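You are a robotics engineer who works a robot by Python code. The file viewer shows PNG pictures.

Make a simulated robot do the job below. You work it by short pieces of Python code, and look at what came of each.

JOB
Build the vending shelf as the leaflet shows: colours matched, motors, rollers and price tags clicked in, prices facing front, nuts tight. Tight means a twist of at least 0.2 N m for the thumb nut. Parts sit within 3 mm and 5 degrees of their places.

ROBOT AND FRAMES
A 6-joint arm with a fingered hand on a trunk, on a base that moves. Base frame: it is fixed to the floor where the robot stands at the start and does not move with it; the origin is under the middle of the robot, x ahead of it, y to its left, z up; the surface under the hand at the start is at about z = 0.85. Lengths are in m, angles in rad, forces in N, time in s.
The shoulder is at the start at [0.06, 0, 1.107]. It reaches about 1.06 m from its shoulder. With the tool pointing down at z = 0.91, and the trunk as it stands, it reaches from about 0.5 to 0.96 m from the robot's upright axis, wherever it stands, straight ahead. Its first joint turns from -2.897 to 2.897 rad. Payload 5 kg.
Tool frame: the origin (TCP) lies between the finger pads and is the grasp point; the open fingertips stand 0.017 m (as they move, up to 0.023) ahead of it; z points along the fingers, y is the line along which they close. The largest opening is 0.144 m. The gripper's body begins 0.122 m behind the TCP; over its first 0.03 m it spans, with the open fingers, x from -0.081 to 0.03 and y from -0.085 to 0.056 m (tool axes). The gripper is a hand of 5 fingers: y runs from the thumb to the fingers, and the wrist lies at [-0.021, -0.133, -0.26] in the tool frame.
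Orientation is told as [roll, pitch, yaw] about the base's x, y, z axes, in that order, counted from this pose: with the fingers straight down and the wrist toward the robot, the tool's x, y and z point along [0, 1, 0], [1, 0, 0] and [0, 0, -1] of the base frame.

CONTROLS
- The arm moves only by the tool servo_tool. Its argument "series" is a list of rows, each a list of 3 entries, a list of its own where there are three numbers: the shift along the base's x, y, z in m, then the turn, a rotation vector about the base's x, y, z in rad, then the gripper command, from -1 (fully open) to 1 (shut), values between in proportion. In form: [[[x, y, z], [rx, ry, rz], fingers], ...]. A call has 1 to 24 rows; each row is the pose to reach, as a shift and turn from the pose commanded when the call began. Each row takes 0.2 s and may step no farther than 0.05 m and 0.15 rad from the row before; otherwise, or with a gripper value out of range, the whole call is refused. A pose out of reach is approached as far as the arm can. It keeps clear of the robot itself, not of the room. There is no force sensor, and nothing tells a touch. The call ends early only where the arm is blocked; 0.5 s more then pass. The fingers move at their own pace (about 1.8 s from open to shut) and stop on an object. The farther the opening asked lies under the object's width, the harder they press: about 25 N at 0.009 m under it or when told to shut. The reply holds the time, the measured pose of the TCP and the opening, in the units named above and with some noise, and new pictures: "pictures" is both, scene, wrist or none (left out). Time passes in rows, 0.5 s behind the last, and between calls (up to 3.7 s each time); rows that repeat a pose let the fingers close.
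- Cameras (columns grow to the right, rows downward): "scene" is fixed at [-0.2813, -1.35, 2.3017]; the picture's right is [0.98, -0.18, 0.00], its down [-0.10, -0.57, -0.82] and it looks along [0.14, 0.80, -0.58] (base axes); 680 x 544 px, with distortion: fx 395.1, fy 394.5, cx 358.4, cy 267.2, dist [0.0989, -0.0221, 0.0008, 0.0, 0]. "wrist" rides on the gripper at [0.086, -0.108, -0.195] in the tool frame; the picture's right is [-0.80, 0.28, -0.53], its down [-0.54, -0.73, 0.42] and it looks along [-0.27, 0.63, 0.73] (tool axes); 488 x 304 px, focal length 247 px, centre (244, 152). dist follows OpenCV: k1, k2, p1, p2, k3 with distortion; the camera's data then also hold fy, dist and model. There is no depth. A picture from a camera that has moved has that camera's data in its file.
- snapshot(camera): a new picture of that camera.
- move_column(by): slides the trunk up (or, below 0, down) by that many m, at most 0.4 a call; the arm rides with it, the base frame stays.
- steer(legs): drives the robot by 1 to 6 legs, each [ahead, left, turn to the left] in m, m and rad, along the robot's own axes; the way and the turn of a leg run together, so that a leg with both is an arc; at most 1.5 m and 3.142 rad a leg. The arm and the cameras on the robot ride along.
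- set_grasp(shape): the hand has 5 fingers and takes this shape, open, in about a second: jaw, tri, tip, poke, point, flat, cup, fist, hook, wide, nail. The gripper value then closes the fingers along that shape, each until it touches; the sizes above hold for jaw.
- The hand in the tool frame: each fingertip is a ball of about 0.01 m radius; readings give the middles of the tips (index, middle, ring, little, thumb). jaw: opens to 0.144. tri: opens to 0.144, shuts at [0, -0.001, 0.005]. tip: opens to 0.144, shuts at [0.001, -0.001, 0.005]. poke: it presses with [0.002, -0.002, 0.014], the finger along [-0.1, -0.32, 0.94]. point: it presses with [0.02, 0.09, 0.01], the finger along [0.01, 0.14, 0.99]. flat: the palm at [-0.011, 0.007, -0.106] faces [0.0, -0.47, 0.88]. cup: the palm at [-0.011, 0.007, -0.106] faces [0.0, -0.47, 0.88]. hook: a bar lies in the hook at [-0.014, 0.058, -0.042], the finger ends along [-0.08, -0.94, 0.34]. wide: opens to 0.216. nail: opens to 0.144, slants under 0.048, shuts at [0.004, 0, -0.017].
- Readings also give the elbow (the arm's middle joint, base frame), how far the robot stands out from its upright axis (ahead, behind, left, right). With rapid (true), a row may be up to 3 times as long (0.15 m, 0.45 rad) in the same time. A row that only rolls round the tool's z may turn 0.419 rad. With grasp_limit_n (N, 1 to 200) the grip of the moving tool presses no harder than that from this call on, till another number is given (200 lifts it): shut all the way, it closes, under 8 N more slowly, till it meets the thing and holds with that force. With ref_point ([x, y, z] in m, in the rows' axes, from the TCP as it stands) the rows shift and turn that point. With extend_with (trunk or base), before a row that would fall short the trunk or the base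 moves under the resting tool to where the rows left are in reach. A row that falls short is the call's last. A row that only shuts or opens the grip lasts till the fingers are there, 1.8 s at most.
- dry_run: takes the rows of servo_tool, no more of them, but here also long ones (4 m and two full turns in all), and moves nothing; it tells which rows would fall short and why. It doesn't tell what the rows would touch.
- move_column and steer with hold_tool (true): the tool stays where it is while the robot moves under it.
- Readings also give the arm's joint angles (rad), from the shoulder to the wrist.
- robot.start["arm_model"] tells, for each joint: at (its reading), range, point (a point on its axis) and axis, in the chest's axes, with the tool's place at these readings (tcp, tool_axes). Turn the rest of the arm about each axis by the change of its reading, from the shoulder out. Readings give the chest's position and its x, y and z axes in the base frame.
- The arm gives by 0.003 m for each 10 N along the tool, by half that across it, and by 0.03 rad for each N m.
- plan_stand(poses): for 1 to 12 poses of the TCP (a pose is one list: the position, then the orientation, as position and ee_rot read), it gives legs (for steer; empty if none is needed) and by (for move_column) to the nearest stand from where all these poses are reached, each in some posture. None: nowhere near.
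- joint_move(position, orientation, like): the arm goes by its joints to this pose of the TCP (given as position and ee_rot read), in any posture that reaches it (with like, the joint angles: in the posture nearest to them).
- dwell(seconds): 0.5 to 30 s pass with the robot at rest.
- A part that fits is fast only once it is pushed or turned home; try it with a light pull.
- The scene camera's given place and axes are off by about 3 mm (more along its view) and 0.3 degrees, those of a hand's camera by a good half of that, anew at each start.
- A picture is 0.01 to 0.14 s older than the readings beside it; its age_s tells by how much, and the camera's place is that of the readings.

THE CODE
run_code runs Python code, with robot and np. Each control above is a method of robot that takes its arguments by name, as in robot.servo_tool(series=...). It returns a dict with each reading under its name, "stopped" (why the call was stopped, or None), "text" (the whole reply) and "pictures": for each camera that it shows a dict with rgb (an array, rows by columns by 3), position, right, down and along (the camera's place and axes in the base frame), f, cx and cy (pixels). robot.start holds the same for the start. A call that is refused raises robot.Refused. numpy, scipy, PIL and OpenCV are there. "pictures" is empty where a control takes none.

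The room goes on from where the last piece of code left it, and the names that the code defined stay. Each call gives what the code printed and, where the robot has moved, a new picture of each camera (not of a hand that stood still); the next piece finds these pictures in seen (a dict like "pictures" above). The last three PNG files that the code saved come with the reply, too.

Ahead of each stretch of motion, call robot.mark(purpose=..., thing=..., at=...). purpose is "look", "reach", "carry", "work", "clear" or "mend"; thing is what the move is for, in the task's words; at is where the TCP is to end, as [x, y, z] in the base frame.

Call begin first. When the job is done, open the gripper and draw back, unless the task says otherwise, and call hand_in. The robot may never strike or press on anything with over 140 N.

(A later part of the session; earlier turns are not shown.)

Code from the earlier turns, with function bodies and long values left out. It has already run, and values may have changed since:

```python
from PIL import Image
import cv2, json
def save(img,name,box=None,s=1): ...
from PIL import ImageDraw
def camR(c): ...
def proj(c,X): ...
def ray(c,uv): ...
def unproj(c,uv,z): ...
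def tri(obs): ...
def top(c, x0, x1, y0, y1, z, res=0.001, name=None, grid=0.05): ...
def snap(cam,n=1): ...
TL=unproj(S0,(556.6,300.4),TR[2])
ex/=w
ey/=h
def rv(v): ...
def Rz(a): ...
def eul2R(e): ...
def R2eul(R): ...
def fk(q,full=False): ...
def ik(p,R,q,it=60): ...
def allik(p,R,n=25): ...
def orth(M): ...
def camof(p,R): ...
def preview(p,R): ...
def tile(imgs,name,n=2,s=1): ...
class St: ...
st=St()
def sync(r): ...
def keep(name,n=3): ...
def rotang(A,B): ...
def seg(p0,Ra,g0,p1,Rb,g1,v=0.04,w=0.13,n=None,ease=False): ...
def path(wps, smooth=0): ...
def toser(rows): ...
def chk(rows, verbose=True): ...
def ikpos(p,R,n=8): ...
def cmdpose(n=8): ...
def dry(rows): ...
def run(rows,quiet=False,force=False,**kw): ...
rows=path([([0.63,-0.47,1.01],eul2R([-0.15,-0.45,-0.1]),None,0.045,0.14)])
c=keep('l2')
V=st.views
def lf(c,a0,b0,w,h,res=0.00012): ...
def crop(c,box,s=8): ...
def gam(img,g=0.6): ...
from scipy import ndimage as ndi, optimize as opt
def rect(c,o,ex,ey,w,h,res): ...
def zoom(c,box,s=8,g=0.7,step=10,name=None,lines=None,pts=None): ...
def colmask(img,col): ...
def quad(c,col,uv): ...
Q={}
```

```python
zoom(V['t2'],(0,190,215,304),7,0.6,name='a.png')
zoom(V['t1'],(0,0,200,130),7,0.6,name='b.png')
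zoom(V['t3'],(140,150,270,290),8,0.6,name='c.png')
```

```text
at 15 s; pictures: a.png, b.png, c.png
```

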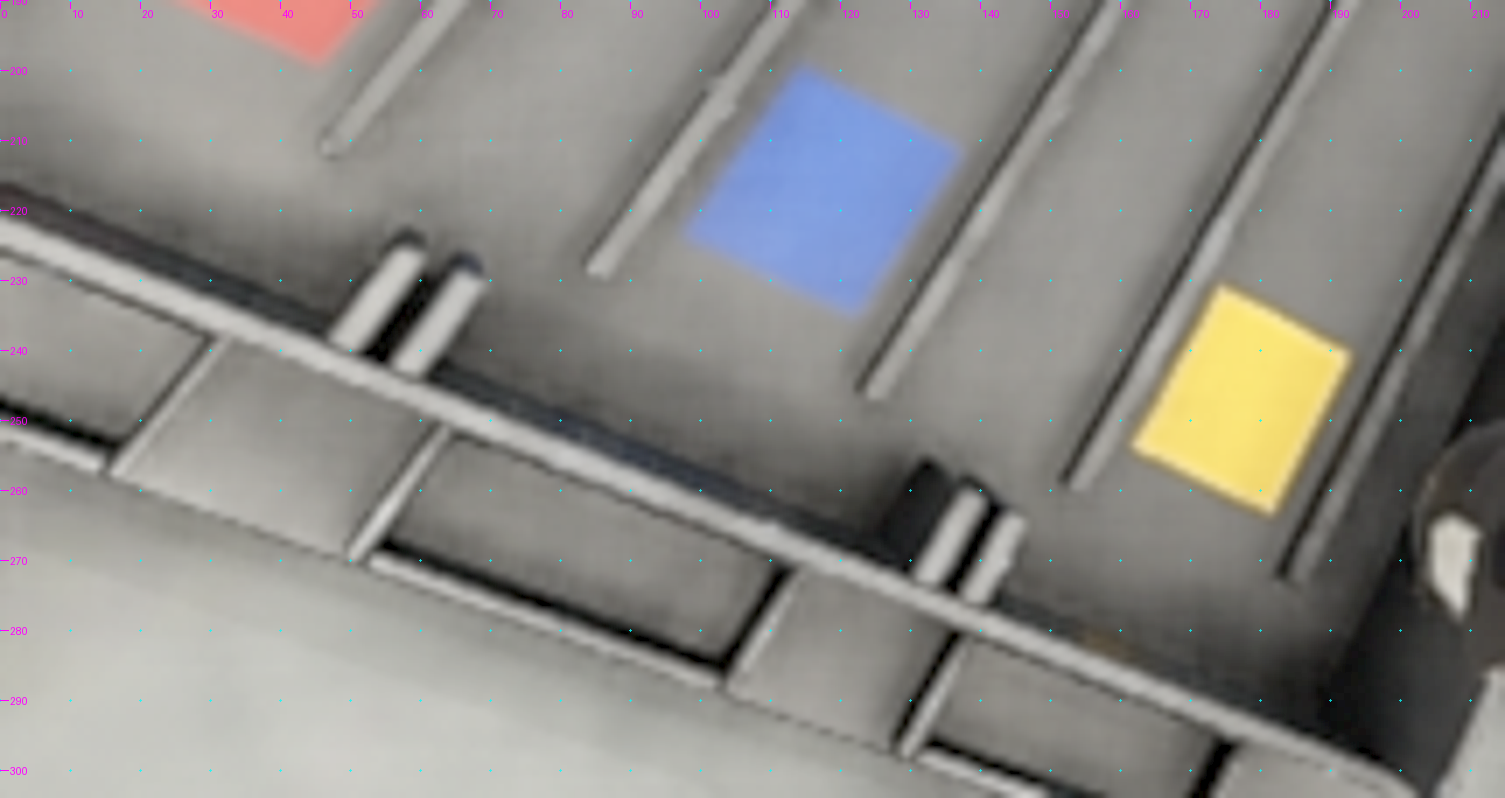

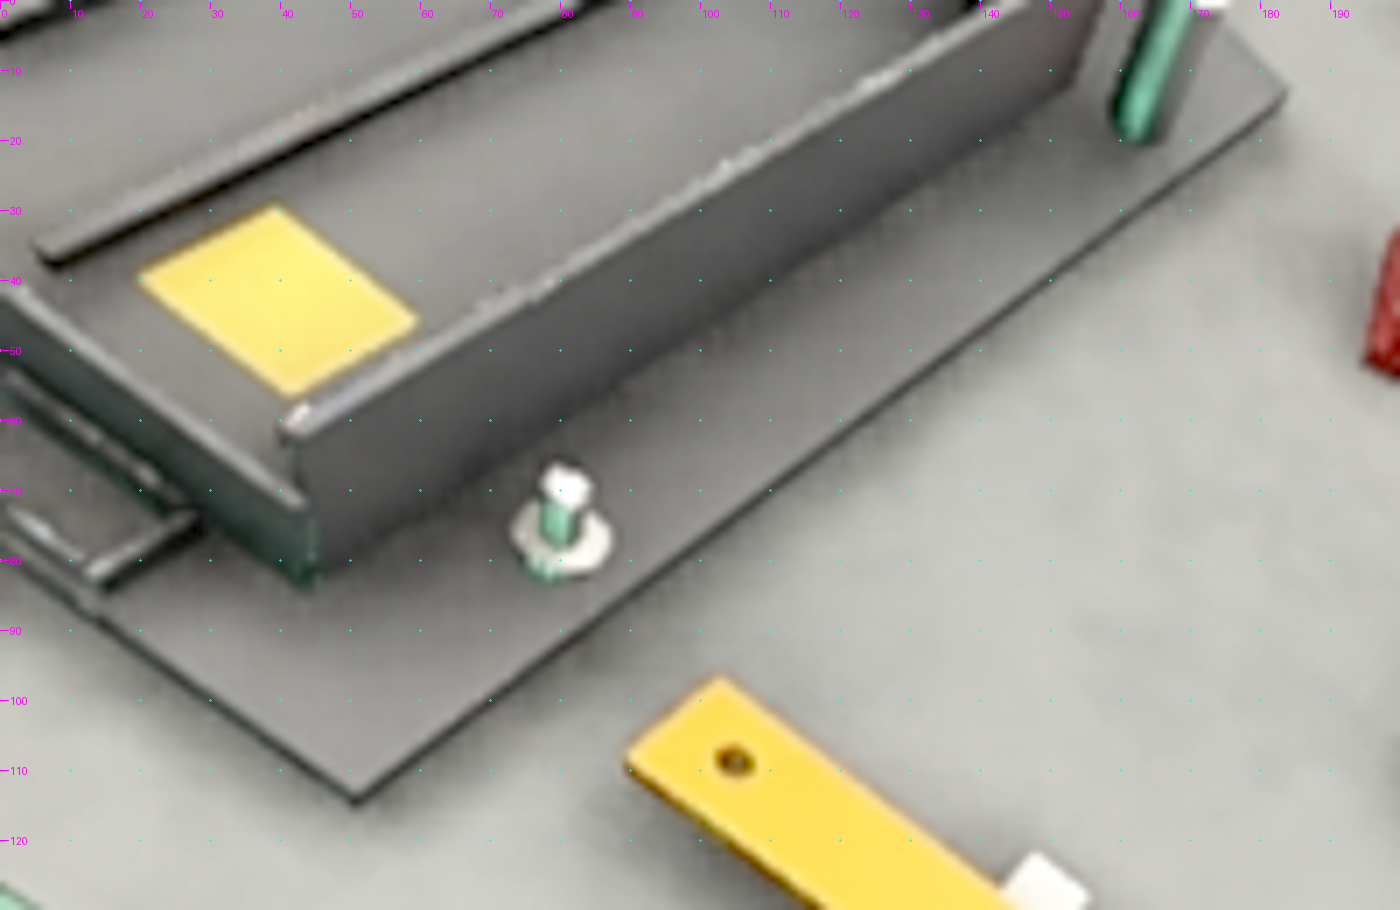

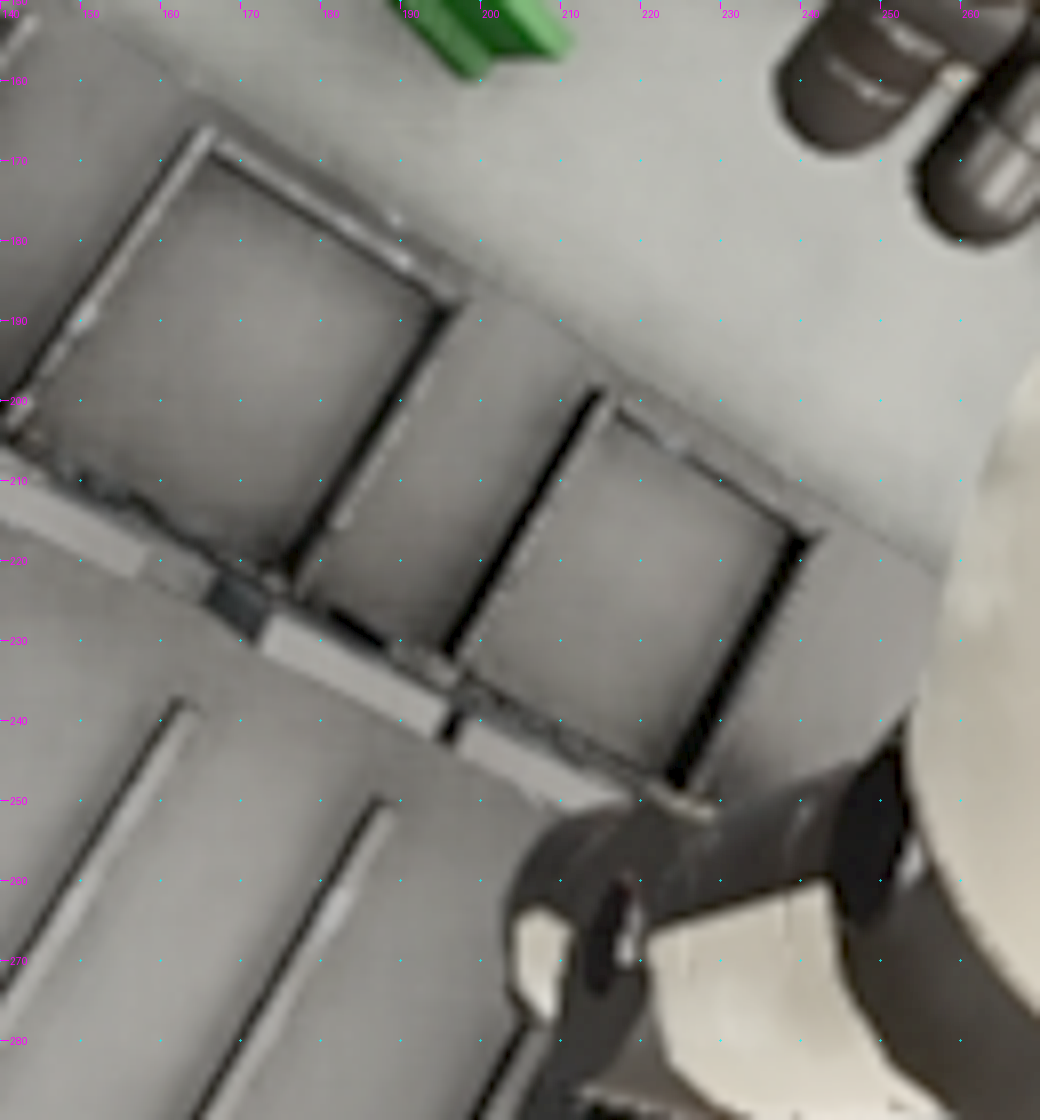

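```python
T=dict(x0=0.545,y0=-0.05,z0=0.86,th=-0.14,p=0.086,squ=-0.19,sqh=0.0155,ru1=-0.01,ru0=-0.22,rv=0.023,rh=0.003,nw=0.011,sw=0.002,wh=0.045,nh=0.02,
 pu1=0.06,pv=0.026,ph=0.012,bu=-0.225,bv=0.004,bh=0.022,fu=-0.24,tu0=-0.265,tv=0.027,tph=0.006,b0=-0.27,b1=0.065,bw=0.215,pinu=-0.2,pinv=0.195,pinh=0.025,colh=0.01,
 su=0.0,sv=0.195,sh=0.085,poh=0.06,swv=0.174,swh=0.045,swu0=-0.243,swu1=0.005)
def lane(T,k): return (1.5-k)*T['p']
def dv(T,j): return (1-j)*T['p']
def feat(T,f):
    n=f[0];a=f[1:]
    if n=='sq': return (T['squ']+a[1]*T['sqh'],lane(T,a[0])+a[2]*T['sqh'],0.0002)
    if n=='rr': return (T['ru1'],lane(T,a[0])+a[1]*T['rv'],T['rh'])
    if n=='rf': return (T['ru0'],lane(T,a[0])+a[1]*T['rv'],T['rh'])
    if n=='nt': return (0,lane(T,a[0])+a[1]*T['nw'],T['wh'])
    if n=='nb': return (0,lane(T,a[0])+a[1]*T['nw'],T['nh'])
    if n=='st': return (0,dv(T,a[0])+a[1]*T['sw'],T['wh'])
    if n=='sb': return (0,dv(T,a[0]),0)
    if n=='pk': return (T['pu1'],lane(T,a[0])+a[1]*T['pv'],T['ph'])
    if n=='br': return (T['bu'],dv(T,a[0])+a[1]*T['bv'],T['bh'])
    if n=='bf': return (T['fu'],dv(T,a[0])+a[1]*T['bv'],T['bh'])
    if n=='tg': return (T['tu0'],lane(T,a[0])+a[1]*T['tv'],T['tph'])
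    if n=='b0': return (T['b0'],a[0]*T['bw'],0)
    if n=='b1': return (T['b1'],a[0]*T['bw'],0)
    if n=='pin': return (T['pinu'],a[0]*T['pinv'],T['pinh'])
    if n=='col': return (T['pinu'],a[0]*T['pinv'],T['colh'])
    if n=='stud': return (T['su'],a[0]*T['sv'],T['sh'])
    if n=='post': return (T['su'],a[0]*T['sv'],T['poh'])
    if n=='postb': return (T['su'],a[0]*T['sv'],0)
    if n=='sw0': return (T['swu0'],a[0]*T['swv'],T['swh'])
    if n=='sw1': return (T['swu1'],a[0]*T['swv'],T['swh'])
    if n=='fw': return (T['swu0'],a[0]*T['swv'],T['bh'])
    if n=='swb': return (T['swu0'],a[0]*(T['swv']+0.0015),0)
def t2w(X,T_=None):
    T_=T_ or T
    return np.asarray(X,float)@Rz(T_['th']).T+[T_['x0'],T_['y0'],T_['z0']]
def w2t(X): return (np.asarray(X,float)-[T['x0'],T['y0'],T['z0']])@Rz(T['th'])
OBS=[]
for (vn,col),q in Q.items():
    k='grby'.index(col)
    for (a,b),uv in zip([(-1,-1),(1,-1),(1,1),(-1,1)],q): OBS.append((vn,('sq',k,a,b),tuple(uv),0.25))
def add(vn,d,s=0.6):
    for f,uv in d.items(): OBS.append((vn,f,uv,s))
add('t2',{('rr',0,-1):(96,25.5),('rr',1,1):(126,49.3),('rr',1,-1):(156.5,75.3),('rr',2,1):(180.5,94.7),('rr',2,-1):(206,115.5),('rr',3,1):(225.2,131.5),
('st',0,-1):(128.5,14),('nt',1,1):(150.8,34),('nt',1,-1):(165.8,47.8),('st',1,1):(184.7,65),('st',1,-1):(189,68.3),('nt',2,1):(206,83.3),('nt',2,-1):(218.3,94.8),('st',2,1):(233,108.7),('st',2,-1):(236,111.3),('nt',3,1):(250,123.5),
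('rf',1,-1):(46.8,211.8),('rf',2,1):(85,229),('rf',2,-1):(124.5,246.5),('rf',3,1):(153.5,259.5),('rf',3,-1):(185,272.5),
('br',1,1):(58.3,225.3),('br',1,-1):(67,229.3),('bf',1,1):(48.7,239.3),('bf',1,-1):(57.3,243),('br',2,1):(139,260.3),('br',2,-1):(145,263.2),('bf',2,1):(132.2,273),('bf',2,-1):(138.3,275.8),
('tg',2,1):(50.5,269.3),('tg',2,-1):(104.7,288),('tg',1,-1):(16.3,257.3),('tg',3,1):(130,297),
('nb',1,1):(144.3,46),('nb',1,-1):(157.5,57.5),('nb',2,1):(197,91),('nb',2,-1):(207.3,100.5),('nb',3,1):(239,128.5),('sb',0):(119,32),('sb',1):(174,79),('sb',2):(219,117),
('pk',1,1):(158,12.5),('pk',1,-1):(187.3,41),('pk',2,1):(205.3,57.5),('pk',2,-1):(229.5,81.3),('pk',3,1):(244,95),('pk',3,-1):(264.3,114.8)})
add('t3',{('rr',0,-1):(16.2,165),('rr',1,1):(57.3,185),('rr',1,-1):(99,206),('rr',2,1):(130.5,221.5),('rr',2,-1):(163,237.8),('rr',3,1):(187.7,250.2),
('st',0,-1):(45.5,165),('nt',1,1):(78.8,182),('nt',1,-1):(99.8,193.3),('st',1,1):(127.8,208),('st',1,-1):(132,210),('nt',2,1):(156.3,222),('nt',2,-1):(172.8,230.5),('st',2,1):(194,241.5),('st',2,-1):(197,243.5),('st',0,1):(39.8,161.5),('nt',0,-1):(0.5,141.3),
('pk',0,1):(19.3,72.7),('pk',0,-1):(73,107),('pk',1,1):(102.3,126),('pk',1,-1):(143.5,152.3),('pk',2,1):(165.7,166.7),('pk',2,-1):(197,187.3),('pk',3,1):(216,199.5),('pk',3,-1):(241.8,216.3)})
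add('w0',{('rr',2,1):(77.5,12.2),('rr',2,-1):(98.3,30),('rr',3,1):(116,44.3),('rf',3,1):(11.8,95),('b0',-1):(44.7,164.5),('b1',-1):(179.2,66),('pin',-1):(76.8,122.5),('col',-1):(76.2,128.5),('sw0',-1):(39.8,118.3),('sw1',-1):(159,48.7),
('stud',-1):(168.7,47),('post',-1):(165.8,53.8),('postb',-1):(158.8,71),('tg',3,-1):(11.7,136.8),('nt',2,-1):(101.3,4.8),('st',2,1):(115.5,17),('st',2,-1):(117.3,18.8),('nt',3,1):(131.3,31.3),('nt',3,-1):(140,38.3),('nb',3,1):(128.5,42.5),('nb',3,-1):(137.3,49.7),('sb',2):(113.5,35.5),('fw',-1):(40.3,127.8),('swb',-1):(41.5,137.5)})
add('t1',{('rf',3,1):(6.3,35),('b0',-1):(51,113.3),('b1',-1):(183.3,13),('pin',-1):(81,69.3),('col',-1):(80.3,76.5),('sw0',-1):(42,60.8),('fw',-1):(43,71.7),('tg',3,-1):(13,82),('postb',-1):(163.5,17.3),('swb',-1):(44.5,84)})
HE=np.zeros(6)   # camera-frame correction: translation, rotation
DV={}
def corr(c,he,d=None):
    M=camR(c); M=orth(M)
    pos=np.asarray(c['position'])+M.T@he[:3]; M2=(M.T@rv(he[3:])).T
    if d is not None: pos=pos+d[:3]; M2=M2@rv(d[3:]).T
    o=dict(c); o.update(position=pos,right=M2[0],down=M2[1],along=M2[2]); return o
def cam(vn): return corr(V[vn],HE,DV.get(vn))
FREE=[]  # (view, id, uv, sigma)
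def bundle(sp=0.0005,sr=0.001,verbose=True,fixT=()):
    global HE
    keys=[k for k in T if k not in fixT]; vs=sorted({o[0] for o in OBS}|{o[0] for o in FREE}); ids=sorted({o[1] for o in FREE})
    X0=[tri([(cam(o[0]),o[2]) for o in FREE if o[1]==i])[0] for i in ids]
    x0=np.r_[[T[k] for k in keys],HE,np.concatenate([DV.get(v,np.zeros(6)) for v in vs]),np.ravel(X0)]
    nk=len(keys);nv=len(vs)
    byv={v:[o for o in OBS if o[0]==v] for v in vs}; fbyv={v:[o for o in FREE if o[0]==v] for v in vs}
    def res(x,detail=False):
        TT=dict(T);TT.update(zip(keys,x[:nk]));he=x[nk:nk+6];out=[];det=[];FX=x[nk+6+6*nv:].reshape(-1,3)
        for i,v in enumerate(vs):
            d=x[nk+6+6*i:nk+12+6*i];c=corr(V[v],he,d)
            if byv[v]:
                e=proj(c,t2w([feat(TT,o[1]) for o in byv[v]],TT))-[o[2] for o in byv[v]]
                out.append((e/np.array([o[3] for o in byv[v]])[:,None]).ravel());det+=[(o[0],o[1],k) for o,k in zip(byv[v],e)]
            if fbyv[v]:
                e=proj(c,FX[[ids.index(o[1]) for o in fbyv[v]]])-[o[2] for o in fbyv[v]]
                out.append((e/np.array([o[3] for o in fbyv[v]])[:,None]).ravel());det+=[(o[0],o[1],k) for o,k in zip(fbyv[v],e)]
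            out.append(d/np.r_[[sp]*3,[sr]*3])
        out.append(he/np.r_[0.0015,0.0015,0.002,[0.003]*3]); out.append((x[:nk]-x0[:nk])/0.05)
        return det if detail else np.concatenate(out)
    s=opt.least_squares(res,x0,loss='soft_l1',f_scale=2,x_scale=0.001); x=s.x
    sd=np.sqrt(np.diag(np.linalg.inv(s.jac.T@s.jac)))
    T.update(zip(keys,x[:nk])); HE=x[nk:nk+6].copy()
    for i,v in enumerate(vs): DV[v]=x[nk+6+6*i:nk+12+6*i].copy()
    det=res(x,True)
    if verbose:
        print('rms px',np.sqrt(np.mean([k[2]**2 for k in det])),'cost',s.cost)
        print(' '.join('%s=%.1f(%.1f)'%(k,T[k]*1000,sd[i]*1000) for i,k in enumerate(keys)))
        print('HE',(HE*1000).round(2),(sd[nk:nk+6]*1000).round(2))
        for v in vs: print(v,(DV[v]*1000).round(2))
        print([(k[0],k[1],k[2].round(1).tolist()) for k in det if np.abs(k[2]).max()>1.2])
    return dict(zip(ids,x[nk+6+6*nv:].reshape(-1,3)))
bundle()
```

```text
rms px 0.3987485802466742 cost 66.75574310306796
x0=549.1(1.5) y0=-55.8(1.7) z0=860.7(1.6) th=-142.7(1.8) p=85.2(0.2) squ=-190.2(0.5) sqh=15.2(0.1) ru1=-15.0(0.3) ru0=-214.5(0.6) rv=23.2(0.2) rh=4.9(0.5) nw=10.3(0.2) sw=2.7(0.2) wh=45.9(0.5) nh=16.4(0.8) pu1=60.7(0.3) pv=26.0(0.2) ph=7.3(0.8) bu=-219.8(0.6) bv=3.9(0.2) bh=27.0(0.9) fu=-233.1(0.6) tu0=-258.2(0.6) tv=27.3(0.3) tph=7.8(0.9) b0=-260.6(0.8) b1=62.6(1.6) bw=205.1(0.6) pinu=-195.4(5.1) pinv=191.6(4.1) pinh=22.6(10.4) colh=4.4(11.0) su=11.5(1.3) sv=188.5(0.8) sh=67.7(1.8) poh=49.8(1.9) swv=172.0(0.6) swh=49.9(1.3) swu0=-233.4(0.7) swu1=9.7(2.1)
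HE [ 0.18 -0.37  0.23 -2.54  0.85 -2.66] [1.49 1.41 1.89 1.88 1.96 1.73]
t1 [-0.09 -0.   -0.27 -0.18  0.23  0.35]
t2 [-0.22 -0.95  0.45 -0.59  0.32  0.13]
t3 [ 0.41  0.39 -0.21 -0.04 -0.45 -0.04]
w0 [-0.08  0.35  0.05  0.5   0.27 -0.24]
[('t3', ('st', 2, 1), [-1.3, -0.2]), ('w0', ('sb', 2), [-0.5, 1.3])]
at 15 s; pictures: none, as the robot has not moved
```

```python
d={'0lt':{'w1':(147.5,34.2),'t1':(210.8,94.2)},'0lb':{'w1':(144.7,44.5),'t1':(203.5,102)},'1lt':{'w1':(162,26.2),'t1':(222.5,78.8)},'1lb':{'w1':(158.7,36.2),'t1':(215.8,86.2)},
'2lt':{'w1':(174.7,19.3),'t1':(233.7,64.7)},'2lb':{'w1':(171.3,28.3),'t1':(226.3,72.2)},'2st':{'w1':(194.2,28.3),'t1':(255.3,76.2)}}
for k in d: print(k,tri([(cam(v),uv) for v,uv in d[k].items()]))
zoom(V['w0'],(185,95,300,215),7,0.6,name='a.png')
zoom(V['t2'],(310,220,400,295),9,0.6,name='b.png')
print(unproj(cam('w1'),(228,115),0.86),unproj(cam('w1'),(238,104.2),0.905),unproj(cam('w1'),(246.7,92.5),0.905),unproj(cam('w1'),(254.2,82.2),0.905))
```

```text
0lt (array([ 0.4294, -0.3884,  0.8819]), [array([ 0.2, -0.2]), array([-0.3,  0.2])])
0lb (array([ 0.4294, -0.3888,  0.8526]), [array([-0.2,  0.1]), array([ 0.2, -0.1])])
1lt (array([ 0.4791, -0.3947,  0.8821]), [array([ 0.1, -0.1]), array([-0.1,  0.1])])
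1lb (array([ 0.48  , -0.3952,  0.8531]), [array([ 0.1, -0.1]), array([-0.1,  0.1])])
2lt (array([ 0.5285, -0.4014,  0.8831]), [array([ 0.4, -0.3]), array([-0.5,  0.4])])
2lb (array([ 0.5298, -0.401 ,  0.8545]), [array([ 0., -0.]), array([-0.,  0.])])
2st (array([ 0.5252, -0.449 ,  0.8988]), [array([ 0.3, -0.3]), array([-0.4,  0.3])])
[ 0.3944 -0.6195  0.86  ] [ 0.3937 -0.6195  0.905 ] [ 0.4441 -0.6259  0.905 ] [ 0.4936 -0.6318  0.905 ]
at 15 s; pictures: a.png, b.png
```

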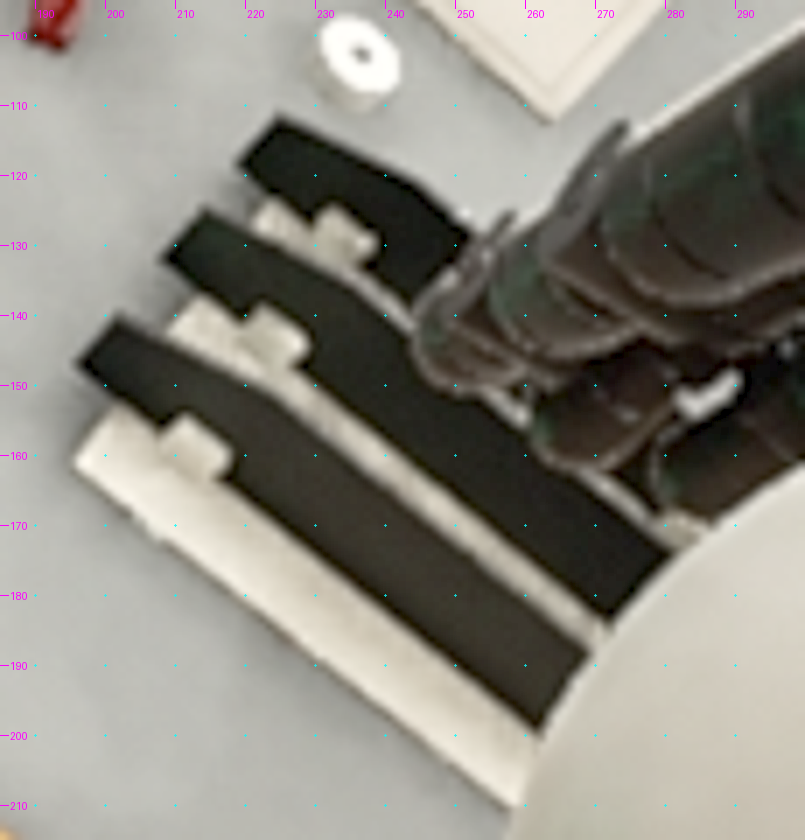

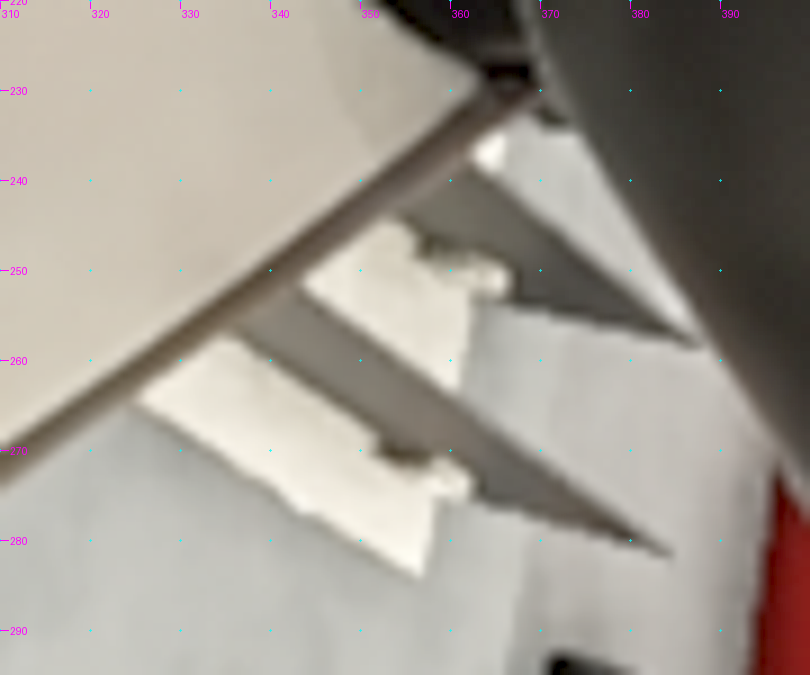

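```python
d['0lt']['w0']=(201.8,139.5);d['0lb']['w0']=(195.7,146.5);d['1lt']['w0']=(214.3,124.3);d['1lb']['w0']=(208,131.5);d['2lt']['w0']=(224.7,111.3);d['2lb']['w0']=(218.7,118.3);d['2st']['w0']=(244.8,120.8)
d['0rt']={'t2':(385.5,281.5),'w1':(238,104.2)};d['1rt']={'t2':(389,258.7),'w1':(246.7,92.5)}
d['rackfl']={'w1':(142.5,55.3),'t1':(203.7,116.7),'w0':(195.3,160.7)};d['rackfr']={'w1':(217.5,117.5),'t2':(356.7,284)}
d['barholeL']={'w0':(97,158.3),'t1':(105,108.8),'t2':(238.7,298.3)}
d['rollerA']={'w0':(236.6,102.7),'t1':(244,56.9),'w1':(191,20.7),'l2':(96.5,295.5)}
FREE=[(v,k,uv,0.7) for k in d for v,uv in d[k].items()]
# leaflet features
res_=0.0005
def handmask(pad=6):
    m=np.zeros((304,488),np.uint8);cv2.fillPoly(m,[np.array([(232,150),(262,108),(305,88),(320,80),(345,80),(488,140),(488,304),(188,304),(190,255),(240,235),(250,190),(234,175)])],1)
    return cv2.dilate(m,np.ones((pad,pad),np.uint8))
HMK=handmask()
LV=['l1','l2','t2','t3','w0','t1']
RI={};RM={}
for v in LV:
    c=cam(v); RI[v]=cv2.cvtColor(rect(c,TL,ex,ey,0.42,0.3,res_),cv2.COLOR_RGB2GRAY).astype(np.float32)
    c2=dict(c);c2['rgb']=((1-HMK)*255).astype(np.uint8); RM[v]=rect(c2,TL,ex,ey,0.42,0.3,res_)>250
cnt=0
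for ref in ['l1','l2']:
    mk=cv2.erode(RM[ref].astype(np.uint8),np.ones((61,61),np.uint8))
    pts=cv2.goodFeaturesToTrack(cv2.GaussianBlur(RI[ref],(0,0),3),14,0.02,70,mask=mk,blockSize=15)[:,0].astype(int)
    for (a,b) in pts:
        h=24;sr_=20
        if a<h+sr_ or b<h+sr_ or a>=840-h-sr_ or b>=600-h-sr_: continue
        tp=cv2.GaussianBlur(RI[ref],(0,0),1.5)[b-h:b+h+1,a-h:a+h+1];ob=[]
        for v in LV:
            if v==ref: ob.append((v,(a,b)));continue
            m=cv2.matchTemplate(RI[v][b-h-sr_:b+h+sr_+1,a-h-sr_:a+h+sr_+1],tp,cv2.TM_CCOEFF_NORMED);j,i=np.unravel_index(m.argmax(),m.shape)
            if m.max()<0.88 or i in(0,2*sr_) or j in (0,2*sr_): continue
            if not RM[v][b-h+j-sr_:b+h+j-sr_,a-h+i-sr_:a+h+i-sr_].all(): continue
            di=0.5*(m[j,i-1]-m[j,i+1])/(m[j,i-1]-2*m[j,i]+m[j,i+1]);dj=0.5*(m[j-1,i]-m[j+1,i])/(m[j-1,i]-2*m[j,i]+m[j+1,i])
            ob.append((v,(a+i+di-sr_,b+j+dj-sr_)))
        if len(ob)>=3:
            cnt+=1
            for v,(aa,bb) in ob: FREE.append((v,'lf%02d'%cnt,tuple(proj(cam(v),TL+ex*(aa+.5)*res_+ey*(bb+.5)*res_)),0.25))
print(cnt)
FX=bundle()
for k in d: print(k,FX[k],w2t(FX[k]))
```

```text
3
rms px 0.3620567295884703 cost 72.9372401950198
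x0=549.7(1.5) y0=-55.3(1.7) z0=860.3(1.2) th=-143.7(1.5) p=85.2(0.2) squ=-190.2(0.4) sqh=15.2(0.1) ru1=-15.0(0.3) ru0=-214.4(0.5) rv=23.1(0.2) rh=5.0(0.5) nw=10.3(0.2) sw=2.7(0.2) wh=45.9(0.5) nh=16.5(0.7) pu1=60.6(0.3) pv=26.0(0.2) ph=7.3(0.7) bu=-219.7(0.5) bv=3.9(0.2) bh=27.1(0.9) fu=-233.0(0.5) tu0=-258.1(0.6) tv=27.3(0.3) tph=7.7(0.9) b0=-260.5(0.7) b1=62.6(1.6) bw=205.1(0.6) pinu=-195.0(5.1) pinv=191.3(4.1) pinh=21.8(10.4) colh=3.6(11.0) su=11.7(1.3) sv=188.5(0.8) sh=67.8(1.8) poh=49.8(1.9) swv=172.0(0.5) swh=49.9(1.3) swu0=-233.3(0.6) swu1=9.9(2.1)
HE [ 0.07 -1.09  0.61 -2.67 -0.3  -1.63] [1.47 1.36 1.28 1.64 1.74 1.38]
l2 [ 0.08  0.17  0.07  0.02 -0.11  0.28]
t1 [-0.13  0.01 -0.45 -0.18  0.61  0.35]
t2 [-0.15 -1.01  0.34 -0.2   0.36 -0.09]
t3 [ 0.42  0.31 -0.24 -0.17 -0.45 -0.1 ]
w0 [-0.29  0.21  0.08  0.25  0.4  -0.51]
w1 [ 0.09  0.03  0.18 -0.03 -0.42  0.21]
[('t3', ('st', 2, 1), [-1.3, -0.2]), ('w0', ('sb', 2), [-0.5, 1.4])]
0lt [ 0.4298 -0.3876  0.8823] [-0.0711 -0.3461  0.022 ]
0lb [ 0.4295 -0.3879  0.8529] [-0.0713 -0.3464 -0.0074]
1lt [ 0.4792 -0.3941  0.8828] [-0.0213 -0.3454  0.0225]
1lb [ 0.4791 -0.3944  0.8541] [-0.0213 -0.3457 -0.0062]
2lt [ 0.528  -0.4006  0.8837] [ 0.0279 -0.3448  0.0234]
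2lb [ 0.5275 -0.4003  0.8561] [ 0.0275 -0.3447 -0.0042]
2st [ 0.5261 -0.4476  0.898 ] [ 0.0328 -0.3917  0.0377]
0rt [ 0.3962 -0.6193  0.9055] [-0.0712 -0.5802  0.0453]
1rt [ 0.4452 -0.6254  0.9064] [-0.0218 -0.5792  0.0461]
rackfl [ 0.4009 -0.4008  0.8522] [-0.0978 -0.3632 -0.0081]
rackfr [ 0.3745 -0.6008  0.855 ] [-0.0953 -0.565  -0.0053]
barholeL [ 0.3017 -0.2679  0.871 ] [-0.215  -0.2459  0.0107]
rollerA [ 0.5973 -0.4198  0.8618] [ 0.0993 -0.3539  0.0015]
at 15 s; pictures: none, as the robot has not moved
```

```python
def G(w): return float(np.clip(1-w/0.0719,-1,1))
def YR(yaw,roll=0,pitch=0): return Rz(T['th'])@eul2R([roll,pitch,yaw])
def tp(u,v,z): 
    X=t2w([u,v,0]); X[2]=z; return X
pk=tp(0.028,-0.464,0.893)
robot.mark(purpose="reach",thing="divider 1",at=pk.tolist())
rows=path([(tp(0.028,-0.464,0.945),YR(0),G(0.03),0.035,0.1)])
chk(rows); r=run(rows,pictures='wrist'); print(r['text'])
c1=r['pictures']['wrist']; print(c1['position'],c1['along'],camof(np.array(r['position']),eul2R(r['ee_rot']))['position'])
c=keep('d1h'); print(c['position'],c['along'])
zoom(c,(0,0,488,304),3,0.7,step=20,name='a.png')
```

```text
rows 5 bad [] maxdq [0.04 0.03 0.   0.04 0.26 0.12 0.19] 
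 qend [ 0.6   0.35  0.    1.49  0.18  0.87 -0.91] min|q5| 0.26 qmin [ 0.43  0.29  0.    1.49  0.18  0.26 -1.24] qmax [ 0.6   0.35  0.    1.61  0.88  0.87 -0.91]
t 16.4 pos [0.5139, -0.5184, 0.9483] err mm [2.9 0.1 3.3] rot err [ 0.006 -0.013  0.001] w 0.0363 stopped None
time_s: 16.4
position: [0.5139, -0.5184, 0.9483]
ee_rot: [0.008, -0.012, -0.143]
gripper_width: 0.0363
shape: jaw
fingertips: [[0.0079, 0.0266, 0.0044], [-0.015, 0.0277, 0.0059], [-0.0388, 0.0264, 0.0005], [-0.0606, 0.0299, -0.0166], [0.0002, -0.0281, 0.0048]]
joint angles: [0.599, 0.354, 0.0, 1.485, 0.197, 0.866, -0.92]
elbow: [0.0428, -0.2925, 1.276]
joints allow a turn about the tool's z of: [2.269, -1.222]
trunk travel left (down, up): [-0.366, 0.224]
robot x, y, heading: [-0.1513, -0.2007, -0.007]
stands out: [0.746, 0.319, 0.319, 0.408]
chest position: [-0.1497, -0.2012, 0.9604]
chest axes: [[1.0, -0.0059, -0.001], [0.0059, 1.0, 0.0005], [0.001, -0.0005, 1.0]]
[ 0.4153 -0.4187  1.1412] [ 0.5925 -0.3491 -0.726 ] [ 0.4167 -0.4191  1.1427]
[ 0.4156 -0.4186  1.1412] [ 0.5916 -0.3495 -0.7265]
at 16 s; pictures: scene, wrist, a.png
```

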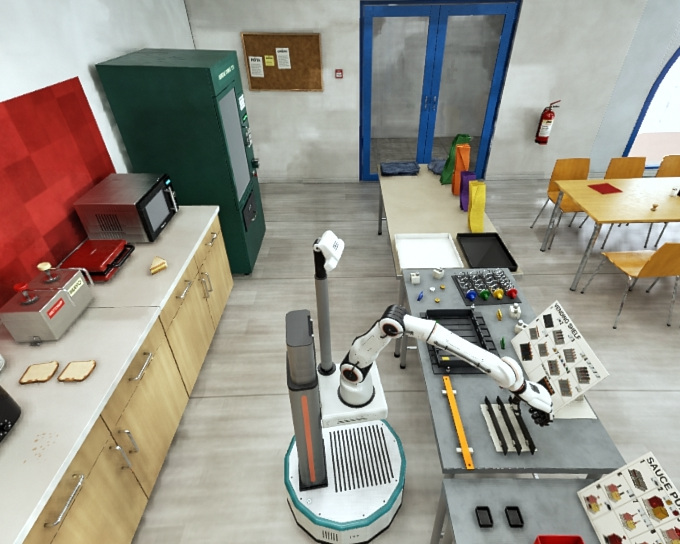

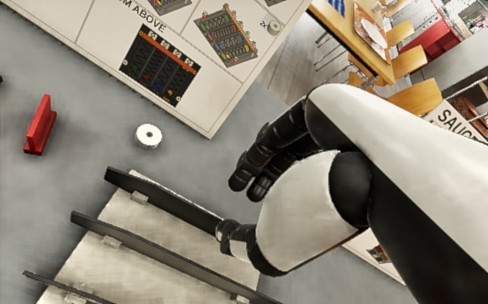

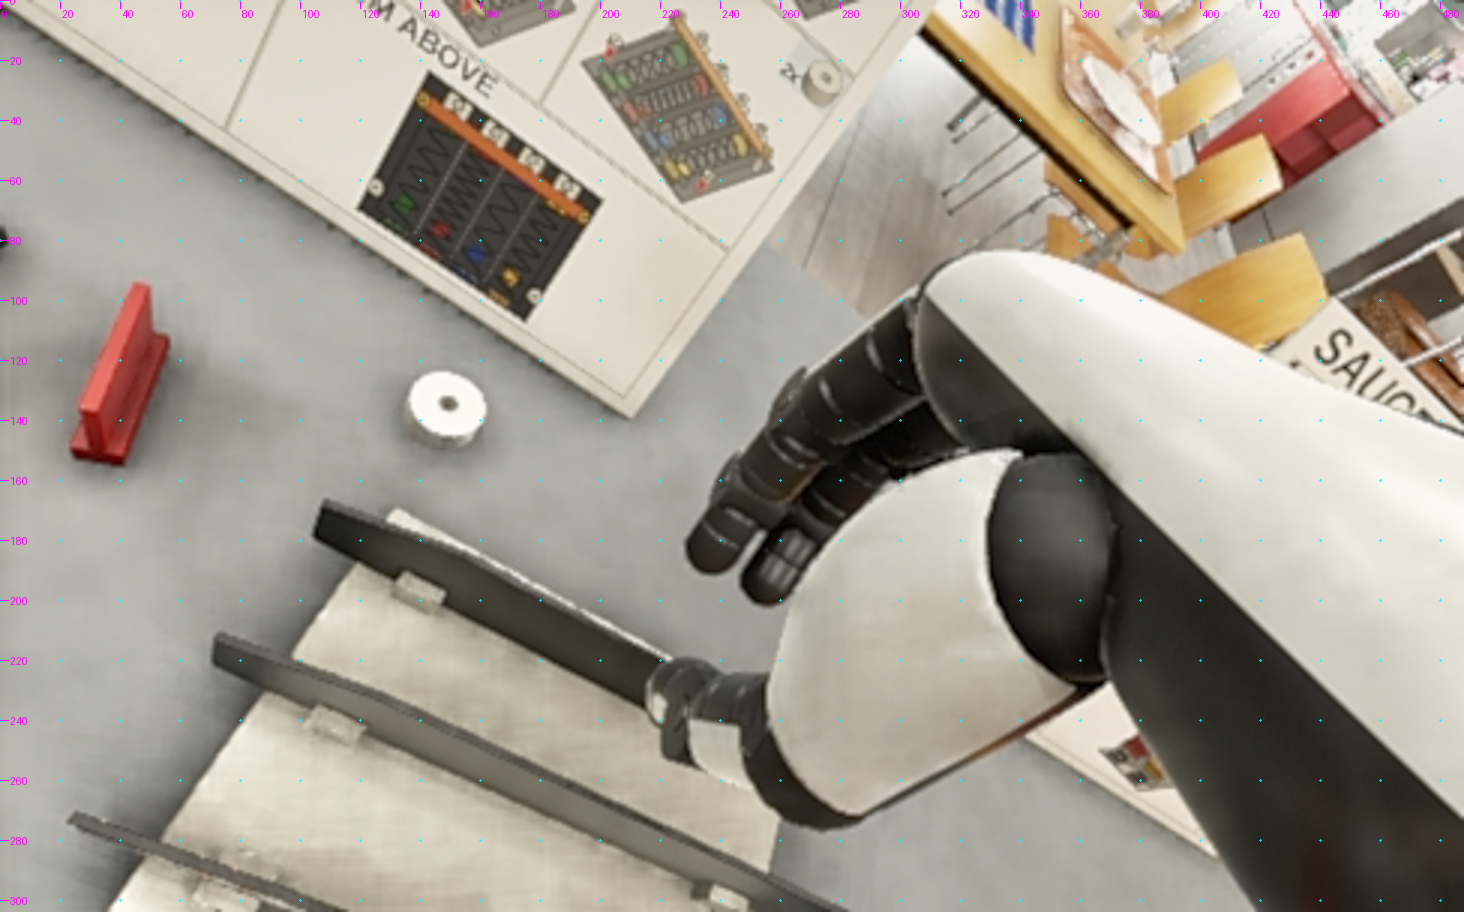

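```python
for i in range(3):
    r=robot.dwell(seconds=0.5); st.r=r; c=robot.snapshot(camera='wrist')['pictures']['wrist']
    Rm=eul2R(r['ee_rot'])
    print(r['position'],r['ee_rot'],r['gripper_width'],r['joint angles'],c['position'],c['along'],c['right'],Rm.T@(c['position']-np.array(r['position'])))
print(r['fingertips'])
p,R,e=cmdpose(); print(p,R2eul(R),e,st.p,R2eul(st.R))
c=keep('d1h')
zoom(c,(10,155,150,304),8,0.6,name='a.png')
F=np.array(r['fingertips']); cc=cam('d1h')
Rm=eul2R(r['ee_rot']);W=F@Rm.T+r['position']
th=np.linspace(0,2*np.pi,30); M=camR(cc)
def ball(cc,X,rad):
    d=X-cc['position'];d/=np.linalg.norm(d);a=np.cross(d,[0,0,1.]);a/=np.linalg.norm(a);b=np.cross(d,a)
    return X+rad*(np.outer(np.cos(th),a)+np.outer(np.sin(th),b))
zoom(cc,(190,150,300,304),7,0.6,name='b.png',lines=[ball(cc,w,0.01) for w in W[[0,1,4]]])
```

```text
[0.5136, -0.5182, 0.9472] [0.009, 0.0, -0.144] 0.029 [0.595, 0.36, 0.0, 1.475, 0.18, 0.881, -0.908] [ 0.4177 -0.4184  1.142 ] [ 0.5848 -0.3476 -0.7329] [ 0.1643 -0.8341  0.5266] [ 0.0868 -0.1092 -0.194 ]
[0.5136, -0.5182, 0.9472] [0.009, 0.0, -0.144] 0.029 [0.597, 0.36, 0.0, 1.475, 0.18, 0.88, -0.909] [ 0.4177 -0.4184  1.1419] [ 0.585  -0.3477 -0.7327] [ 0.1645 -0.8338  0.527 ] [ 0.0868 -0.1092 -0.1939]
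[0.5136, -0.5182, 0.9472] [0.009, 0.0, -0.144] 0.029 [0.597, 0.36, 0.0, 1.475, 0.18, 0.88, -0.909] [ 0.4177 -0.4184  1.1419] [ 0.585  -0.3477 -0.7327] [ 0.1645 -0.8338  0.527 ] [ 0.0868 -0.1092 -0.1939]
[[0.0087, 0.0243, 0.0052], [-0.0157, 0.025, 0.0064], [-0.0388, 0.0264, 0.0005], [-0.0621, 0.0285, -0.0169], [-0.0007, -0.0266, 0.0031]]
[ 0.5132 -0.5188  0.9462] [-0.0115 -0.0113 -0.1486] 0.0008602809305917579 [ 0.511  -0.5185  0.945 ] [ 0.      0.     -0.1437]
at 18 s; pictures: scene, wrist, a.png, b.png
```

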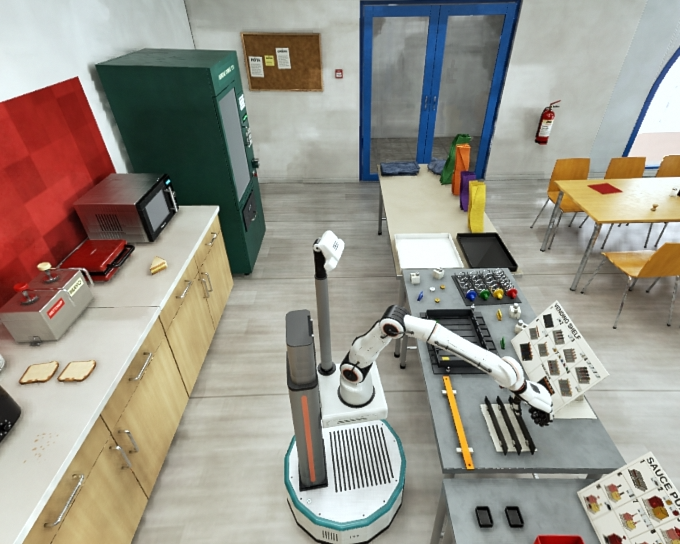

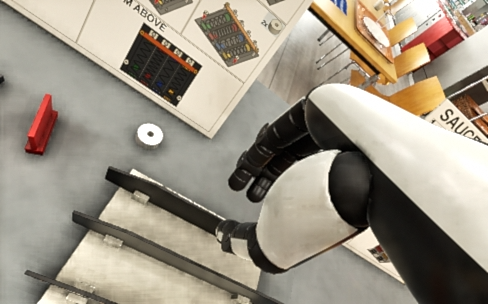

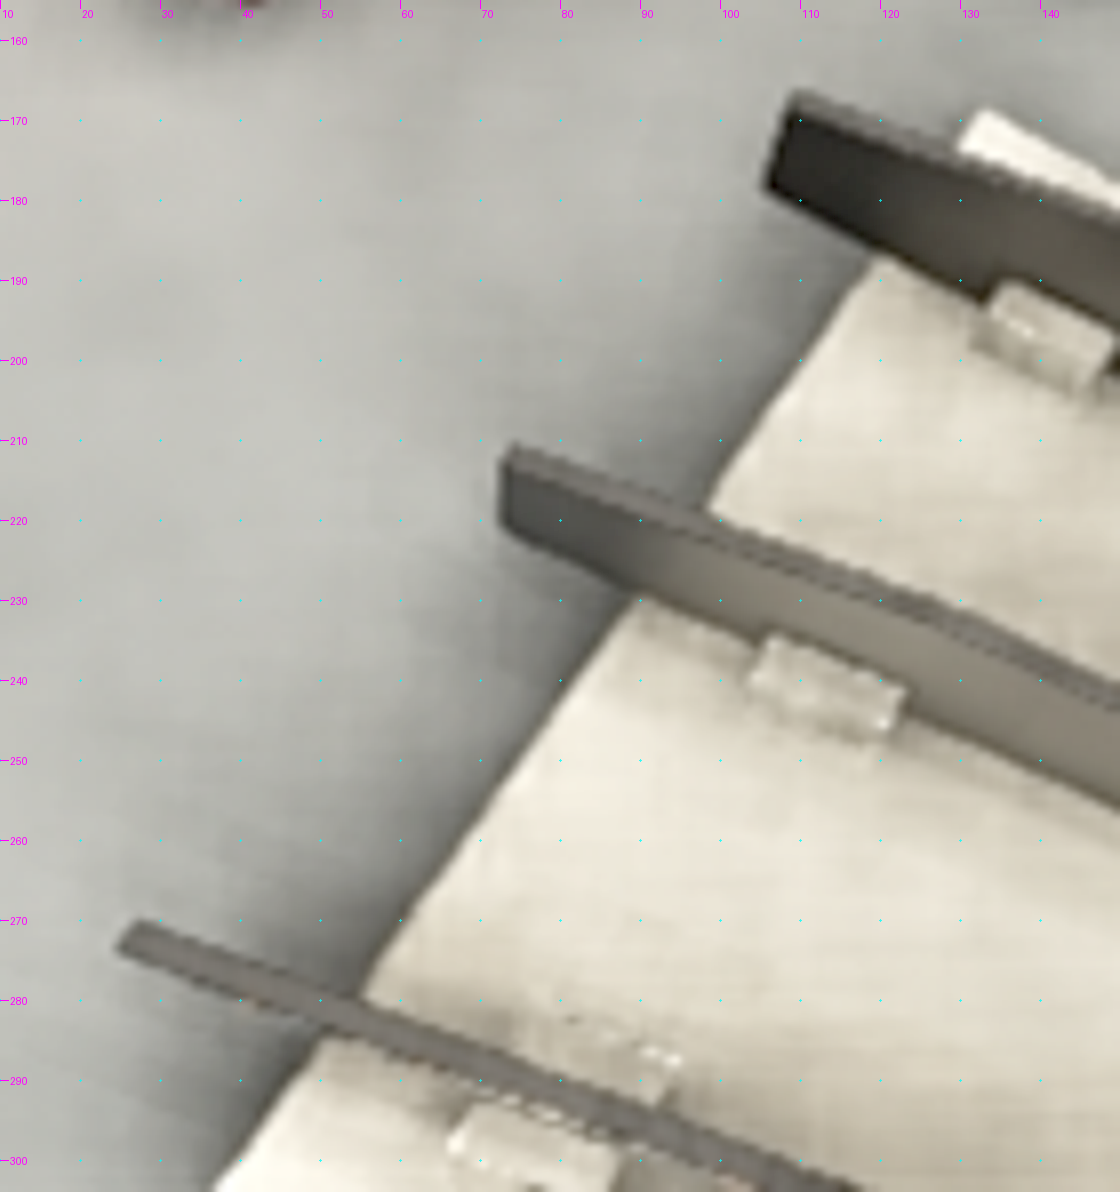

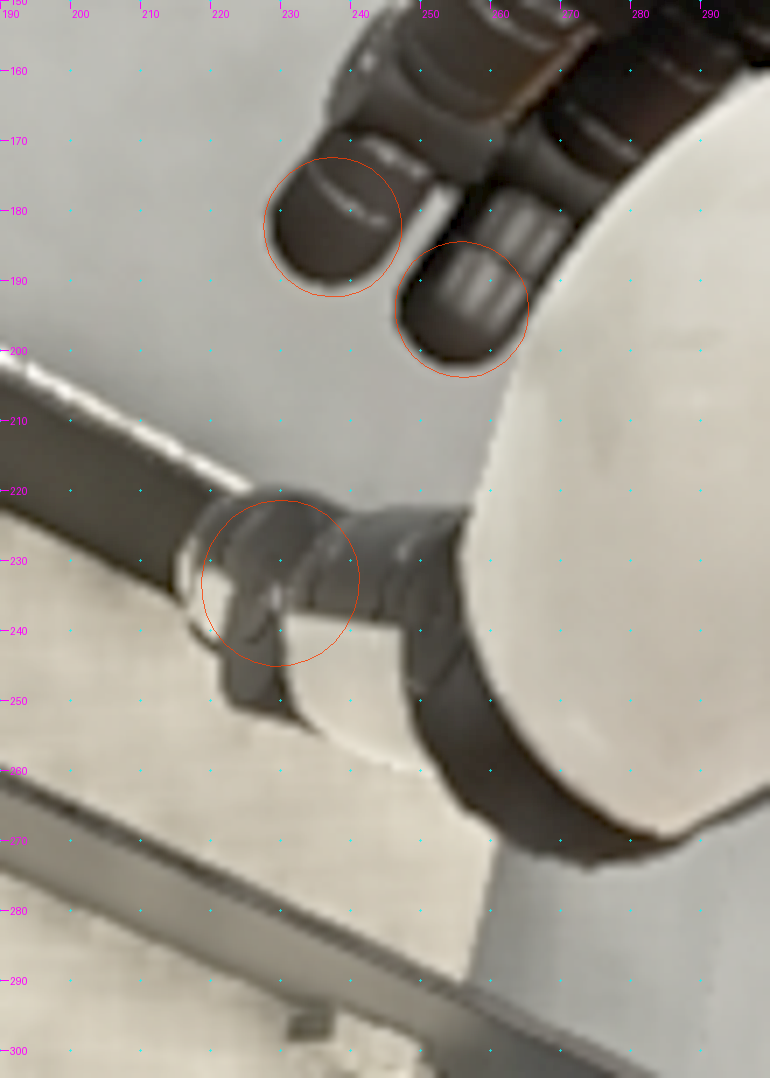

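```python
zoom(c,(15,85,175,165),8,0.7,name='a.png')
def blob(c,uv,rad=3,dark=True):
    g=cv2.cvtColor(c['rgb'],cv2.COLOR_RGB2GRAY).astype(float);u,v=int(uv[0]),int(uv[1])
    for it in range(3):
        W=g[v-rad:v+rad+1,u-rad:u+rad+1]; W=(np.percentile(W,85)-W) if dark else (W-np.percentile(W,15)); W=np.clip(W-0.25*W.max(),0,None)
        m=ndi.center_of_mass(W); uu,vv=u-rad+m[1]+.5,v-rad+m[0]+.5; u,v=int(uu),int(vv)
    return uu,vv
print(blob(c,(150,134),4))
for k,uv in {'2lt':(109.5,166),'2lb':(105.5,178.5),'1lt':(74,210.3),'1lb':(72.3,220.5),'0lt':(27,269.7),'rollerA':blob(c,(150,134),4)}.items(): FREE.append(('d1h',k,uv,0.5))
FX=bundle(sp=0.0003,sr=0.0007)
for k in d: print(k,FX[k],w2t(FX[k]))
```

```text
(np.float64(150.5892225386142), np.float64(134.1308568470101))
rms px 0.3764176719915518 cost 84.27913140824288
x0=550.5(1.4) y0=-55.4(1.6) z0=860.8(1.0) th=-142.9(1.2) p=85.0(0.1) squ=-189.9(0.3) sqh=15.2(0.1) ru1=-14.9(0.3) ru0=-214.0(0.4) rv=23.1(0.2) rh=5.2(0.5) nw=10.2(0.2) sw=2.6(0.2) wh=46.1(0.5) nh=16.7(0.7) pu1=60.5(0.3) pv=26.0(0.2) ph=7.6(0.7) bu=-219.3(0.5) bv=3.9(0.2) bh=27.1(0.9) fu=-232.6(0.5) tu0=-257.7(0.5) tv=27.3(0.3) tph=7.5(0.9) b0=-260.2(0.7) b1=63.2(1.5) bw=204.9(0.5) pinu=-194.8(5.1) pinv=191.2(4.1) pinh=22.0(10.4) colh=3.9(10.9) su=12.2(1.3) sv=188.2(0.7) sh=67.6(1.8) poh=49.7(1.9) swv=171.8(0.5) swh=49.9(1.3) swu0=-233.1(0.6) swu1=10.3(2.1)
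HE [ 0.78 -1.23  1.11 -0.84 -0.68 -1.46] [1.48 1.25 1.04 1.31 1.58 1.15]
d1h [-0.09 -0.49 -0.09 -0.59  0.18 -0.08]
l2 [ 0.07  0.24  0.03  0.16 -0.11  0.4 ]
t1 [-0.04  0.02 -0.25 -0.13  0.41  0.24]
t2 [-0.11 -0.74  0.24 -0.7   0.16 -0.19]
t3 [ 0.2   0.36 -0.07  0.22 -0.29 -0.08]
w0 [-0.08  0.17  0.    0.37  0.37 -0.45]
w1 [ 0.06  0.14  0.15  0.34 -0.51  0.43]
[('t3', ('st', 2, 1), [-1.3, -0.2]), ('w0', ('sb', 2), [-0.6, 1.6])]
0lt [ 0.4302 -0.3866  0.8841] [-0.0719 -0.345   0.0233]
0lb [ 0.4299 -0.3876  0.8545] [-0.072  -0.3461 -0.0063]
1lt [ 0.4799 -0.3929  0.8841] [-0.0217 -0.3441  0.0233]
1lb [ 0.4771 -0.3934  0.858 ] [-0.0245 -0.3451 -0.0028]
2lt [ 0.5298 -0.3995  0.8842] [ 0.0286 -0.3436  0.0234]
2lb [ 0.5261 -0.4001  0.8592] [ 0.0249 -0.3447 -0.0016]
2st [ 0.5263 -0.4472  0.8995] [ 0.0319 -0.3913  0.0387]
0rt [ 0.3977 -0.6189  0.9056] [-0.0709 -0.5796  0.0448]
1rt [ 0.4467 -0.6249  0.9066] [-0.0216 -0.5785  0.0458]
rackfl [ 0.4014 -0.4005  0.8537] [-0.0983 -0.3629 -0.0071]
rackfr [ 0.376  -0.6004  0.8551] [-0.095  -0.5644 -0.0057]
barholeL [ 0.3031 -0.268   0.8711] [-0.2146 -0.2457  0.0103]
rollerA [ 0.5977 -0.4197  0.8634] [ 0.0987 -0.3539  0.0026]
at 18 s; pictures: a.png
```

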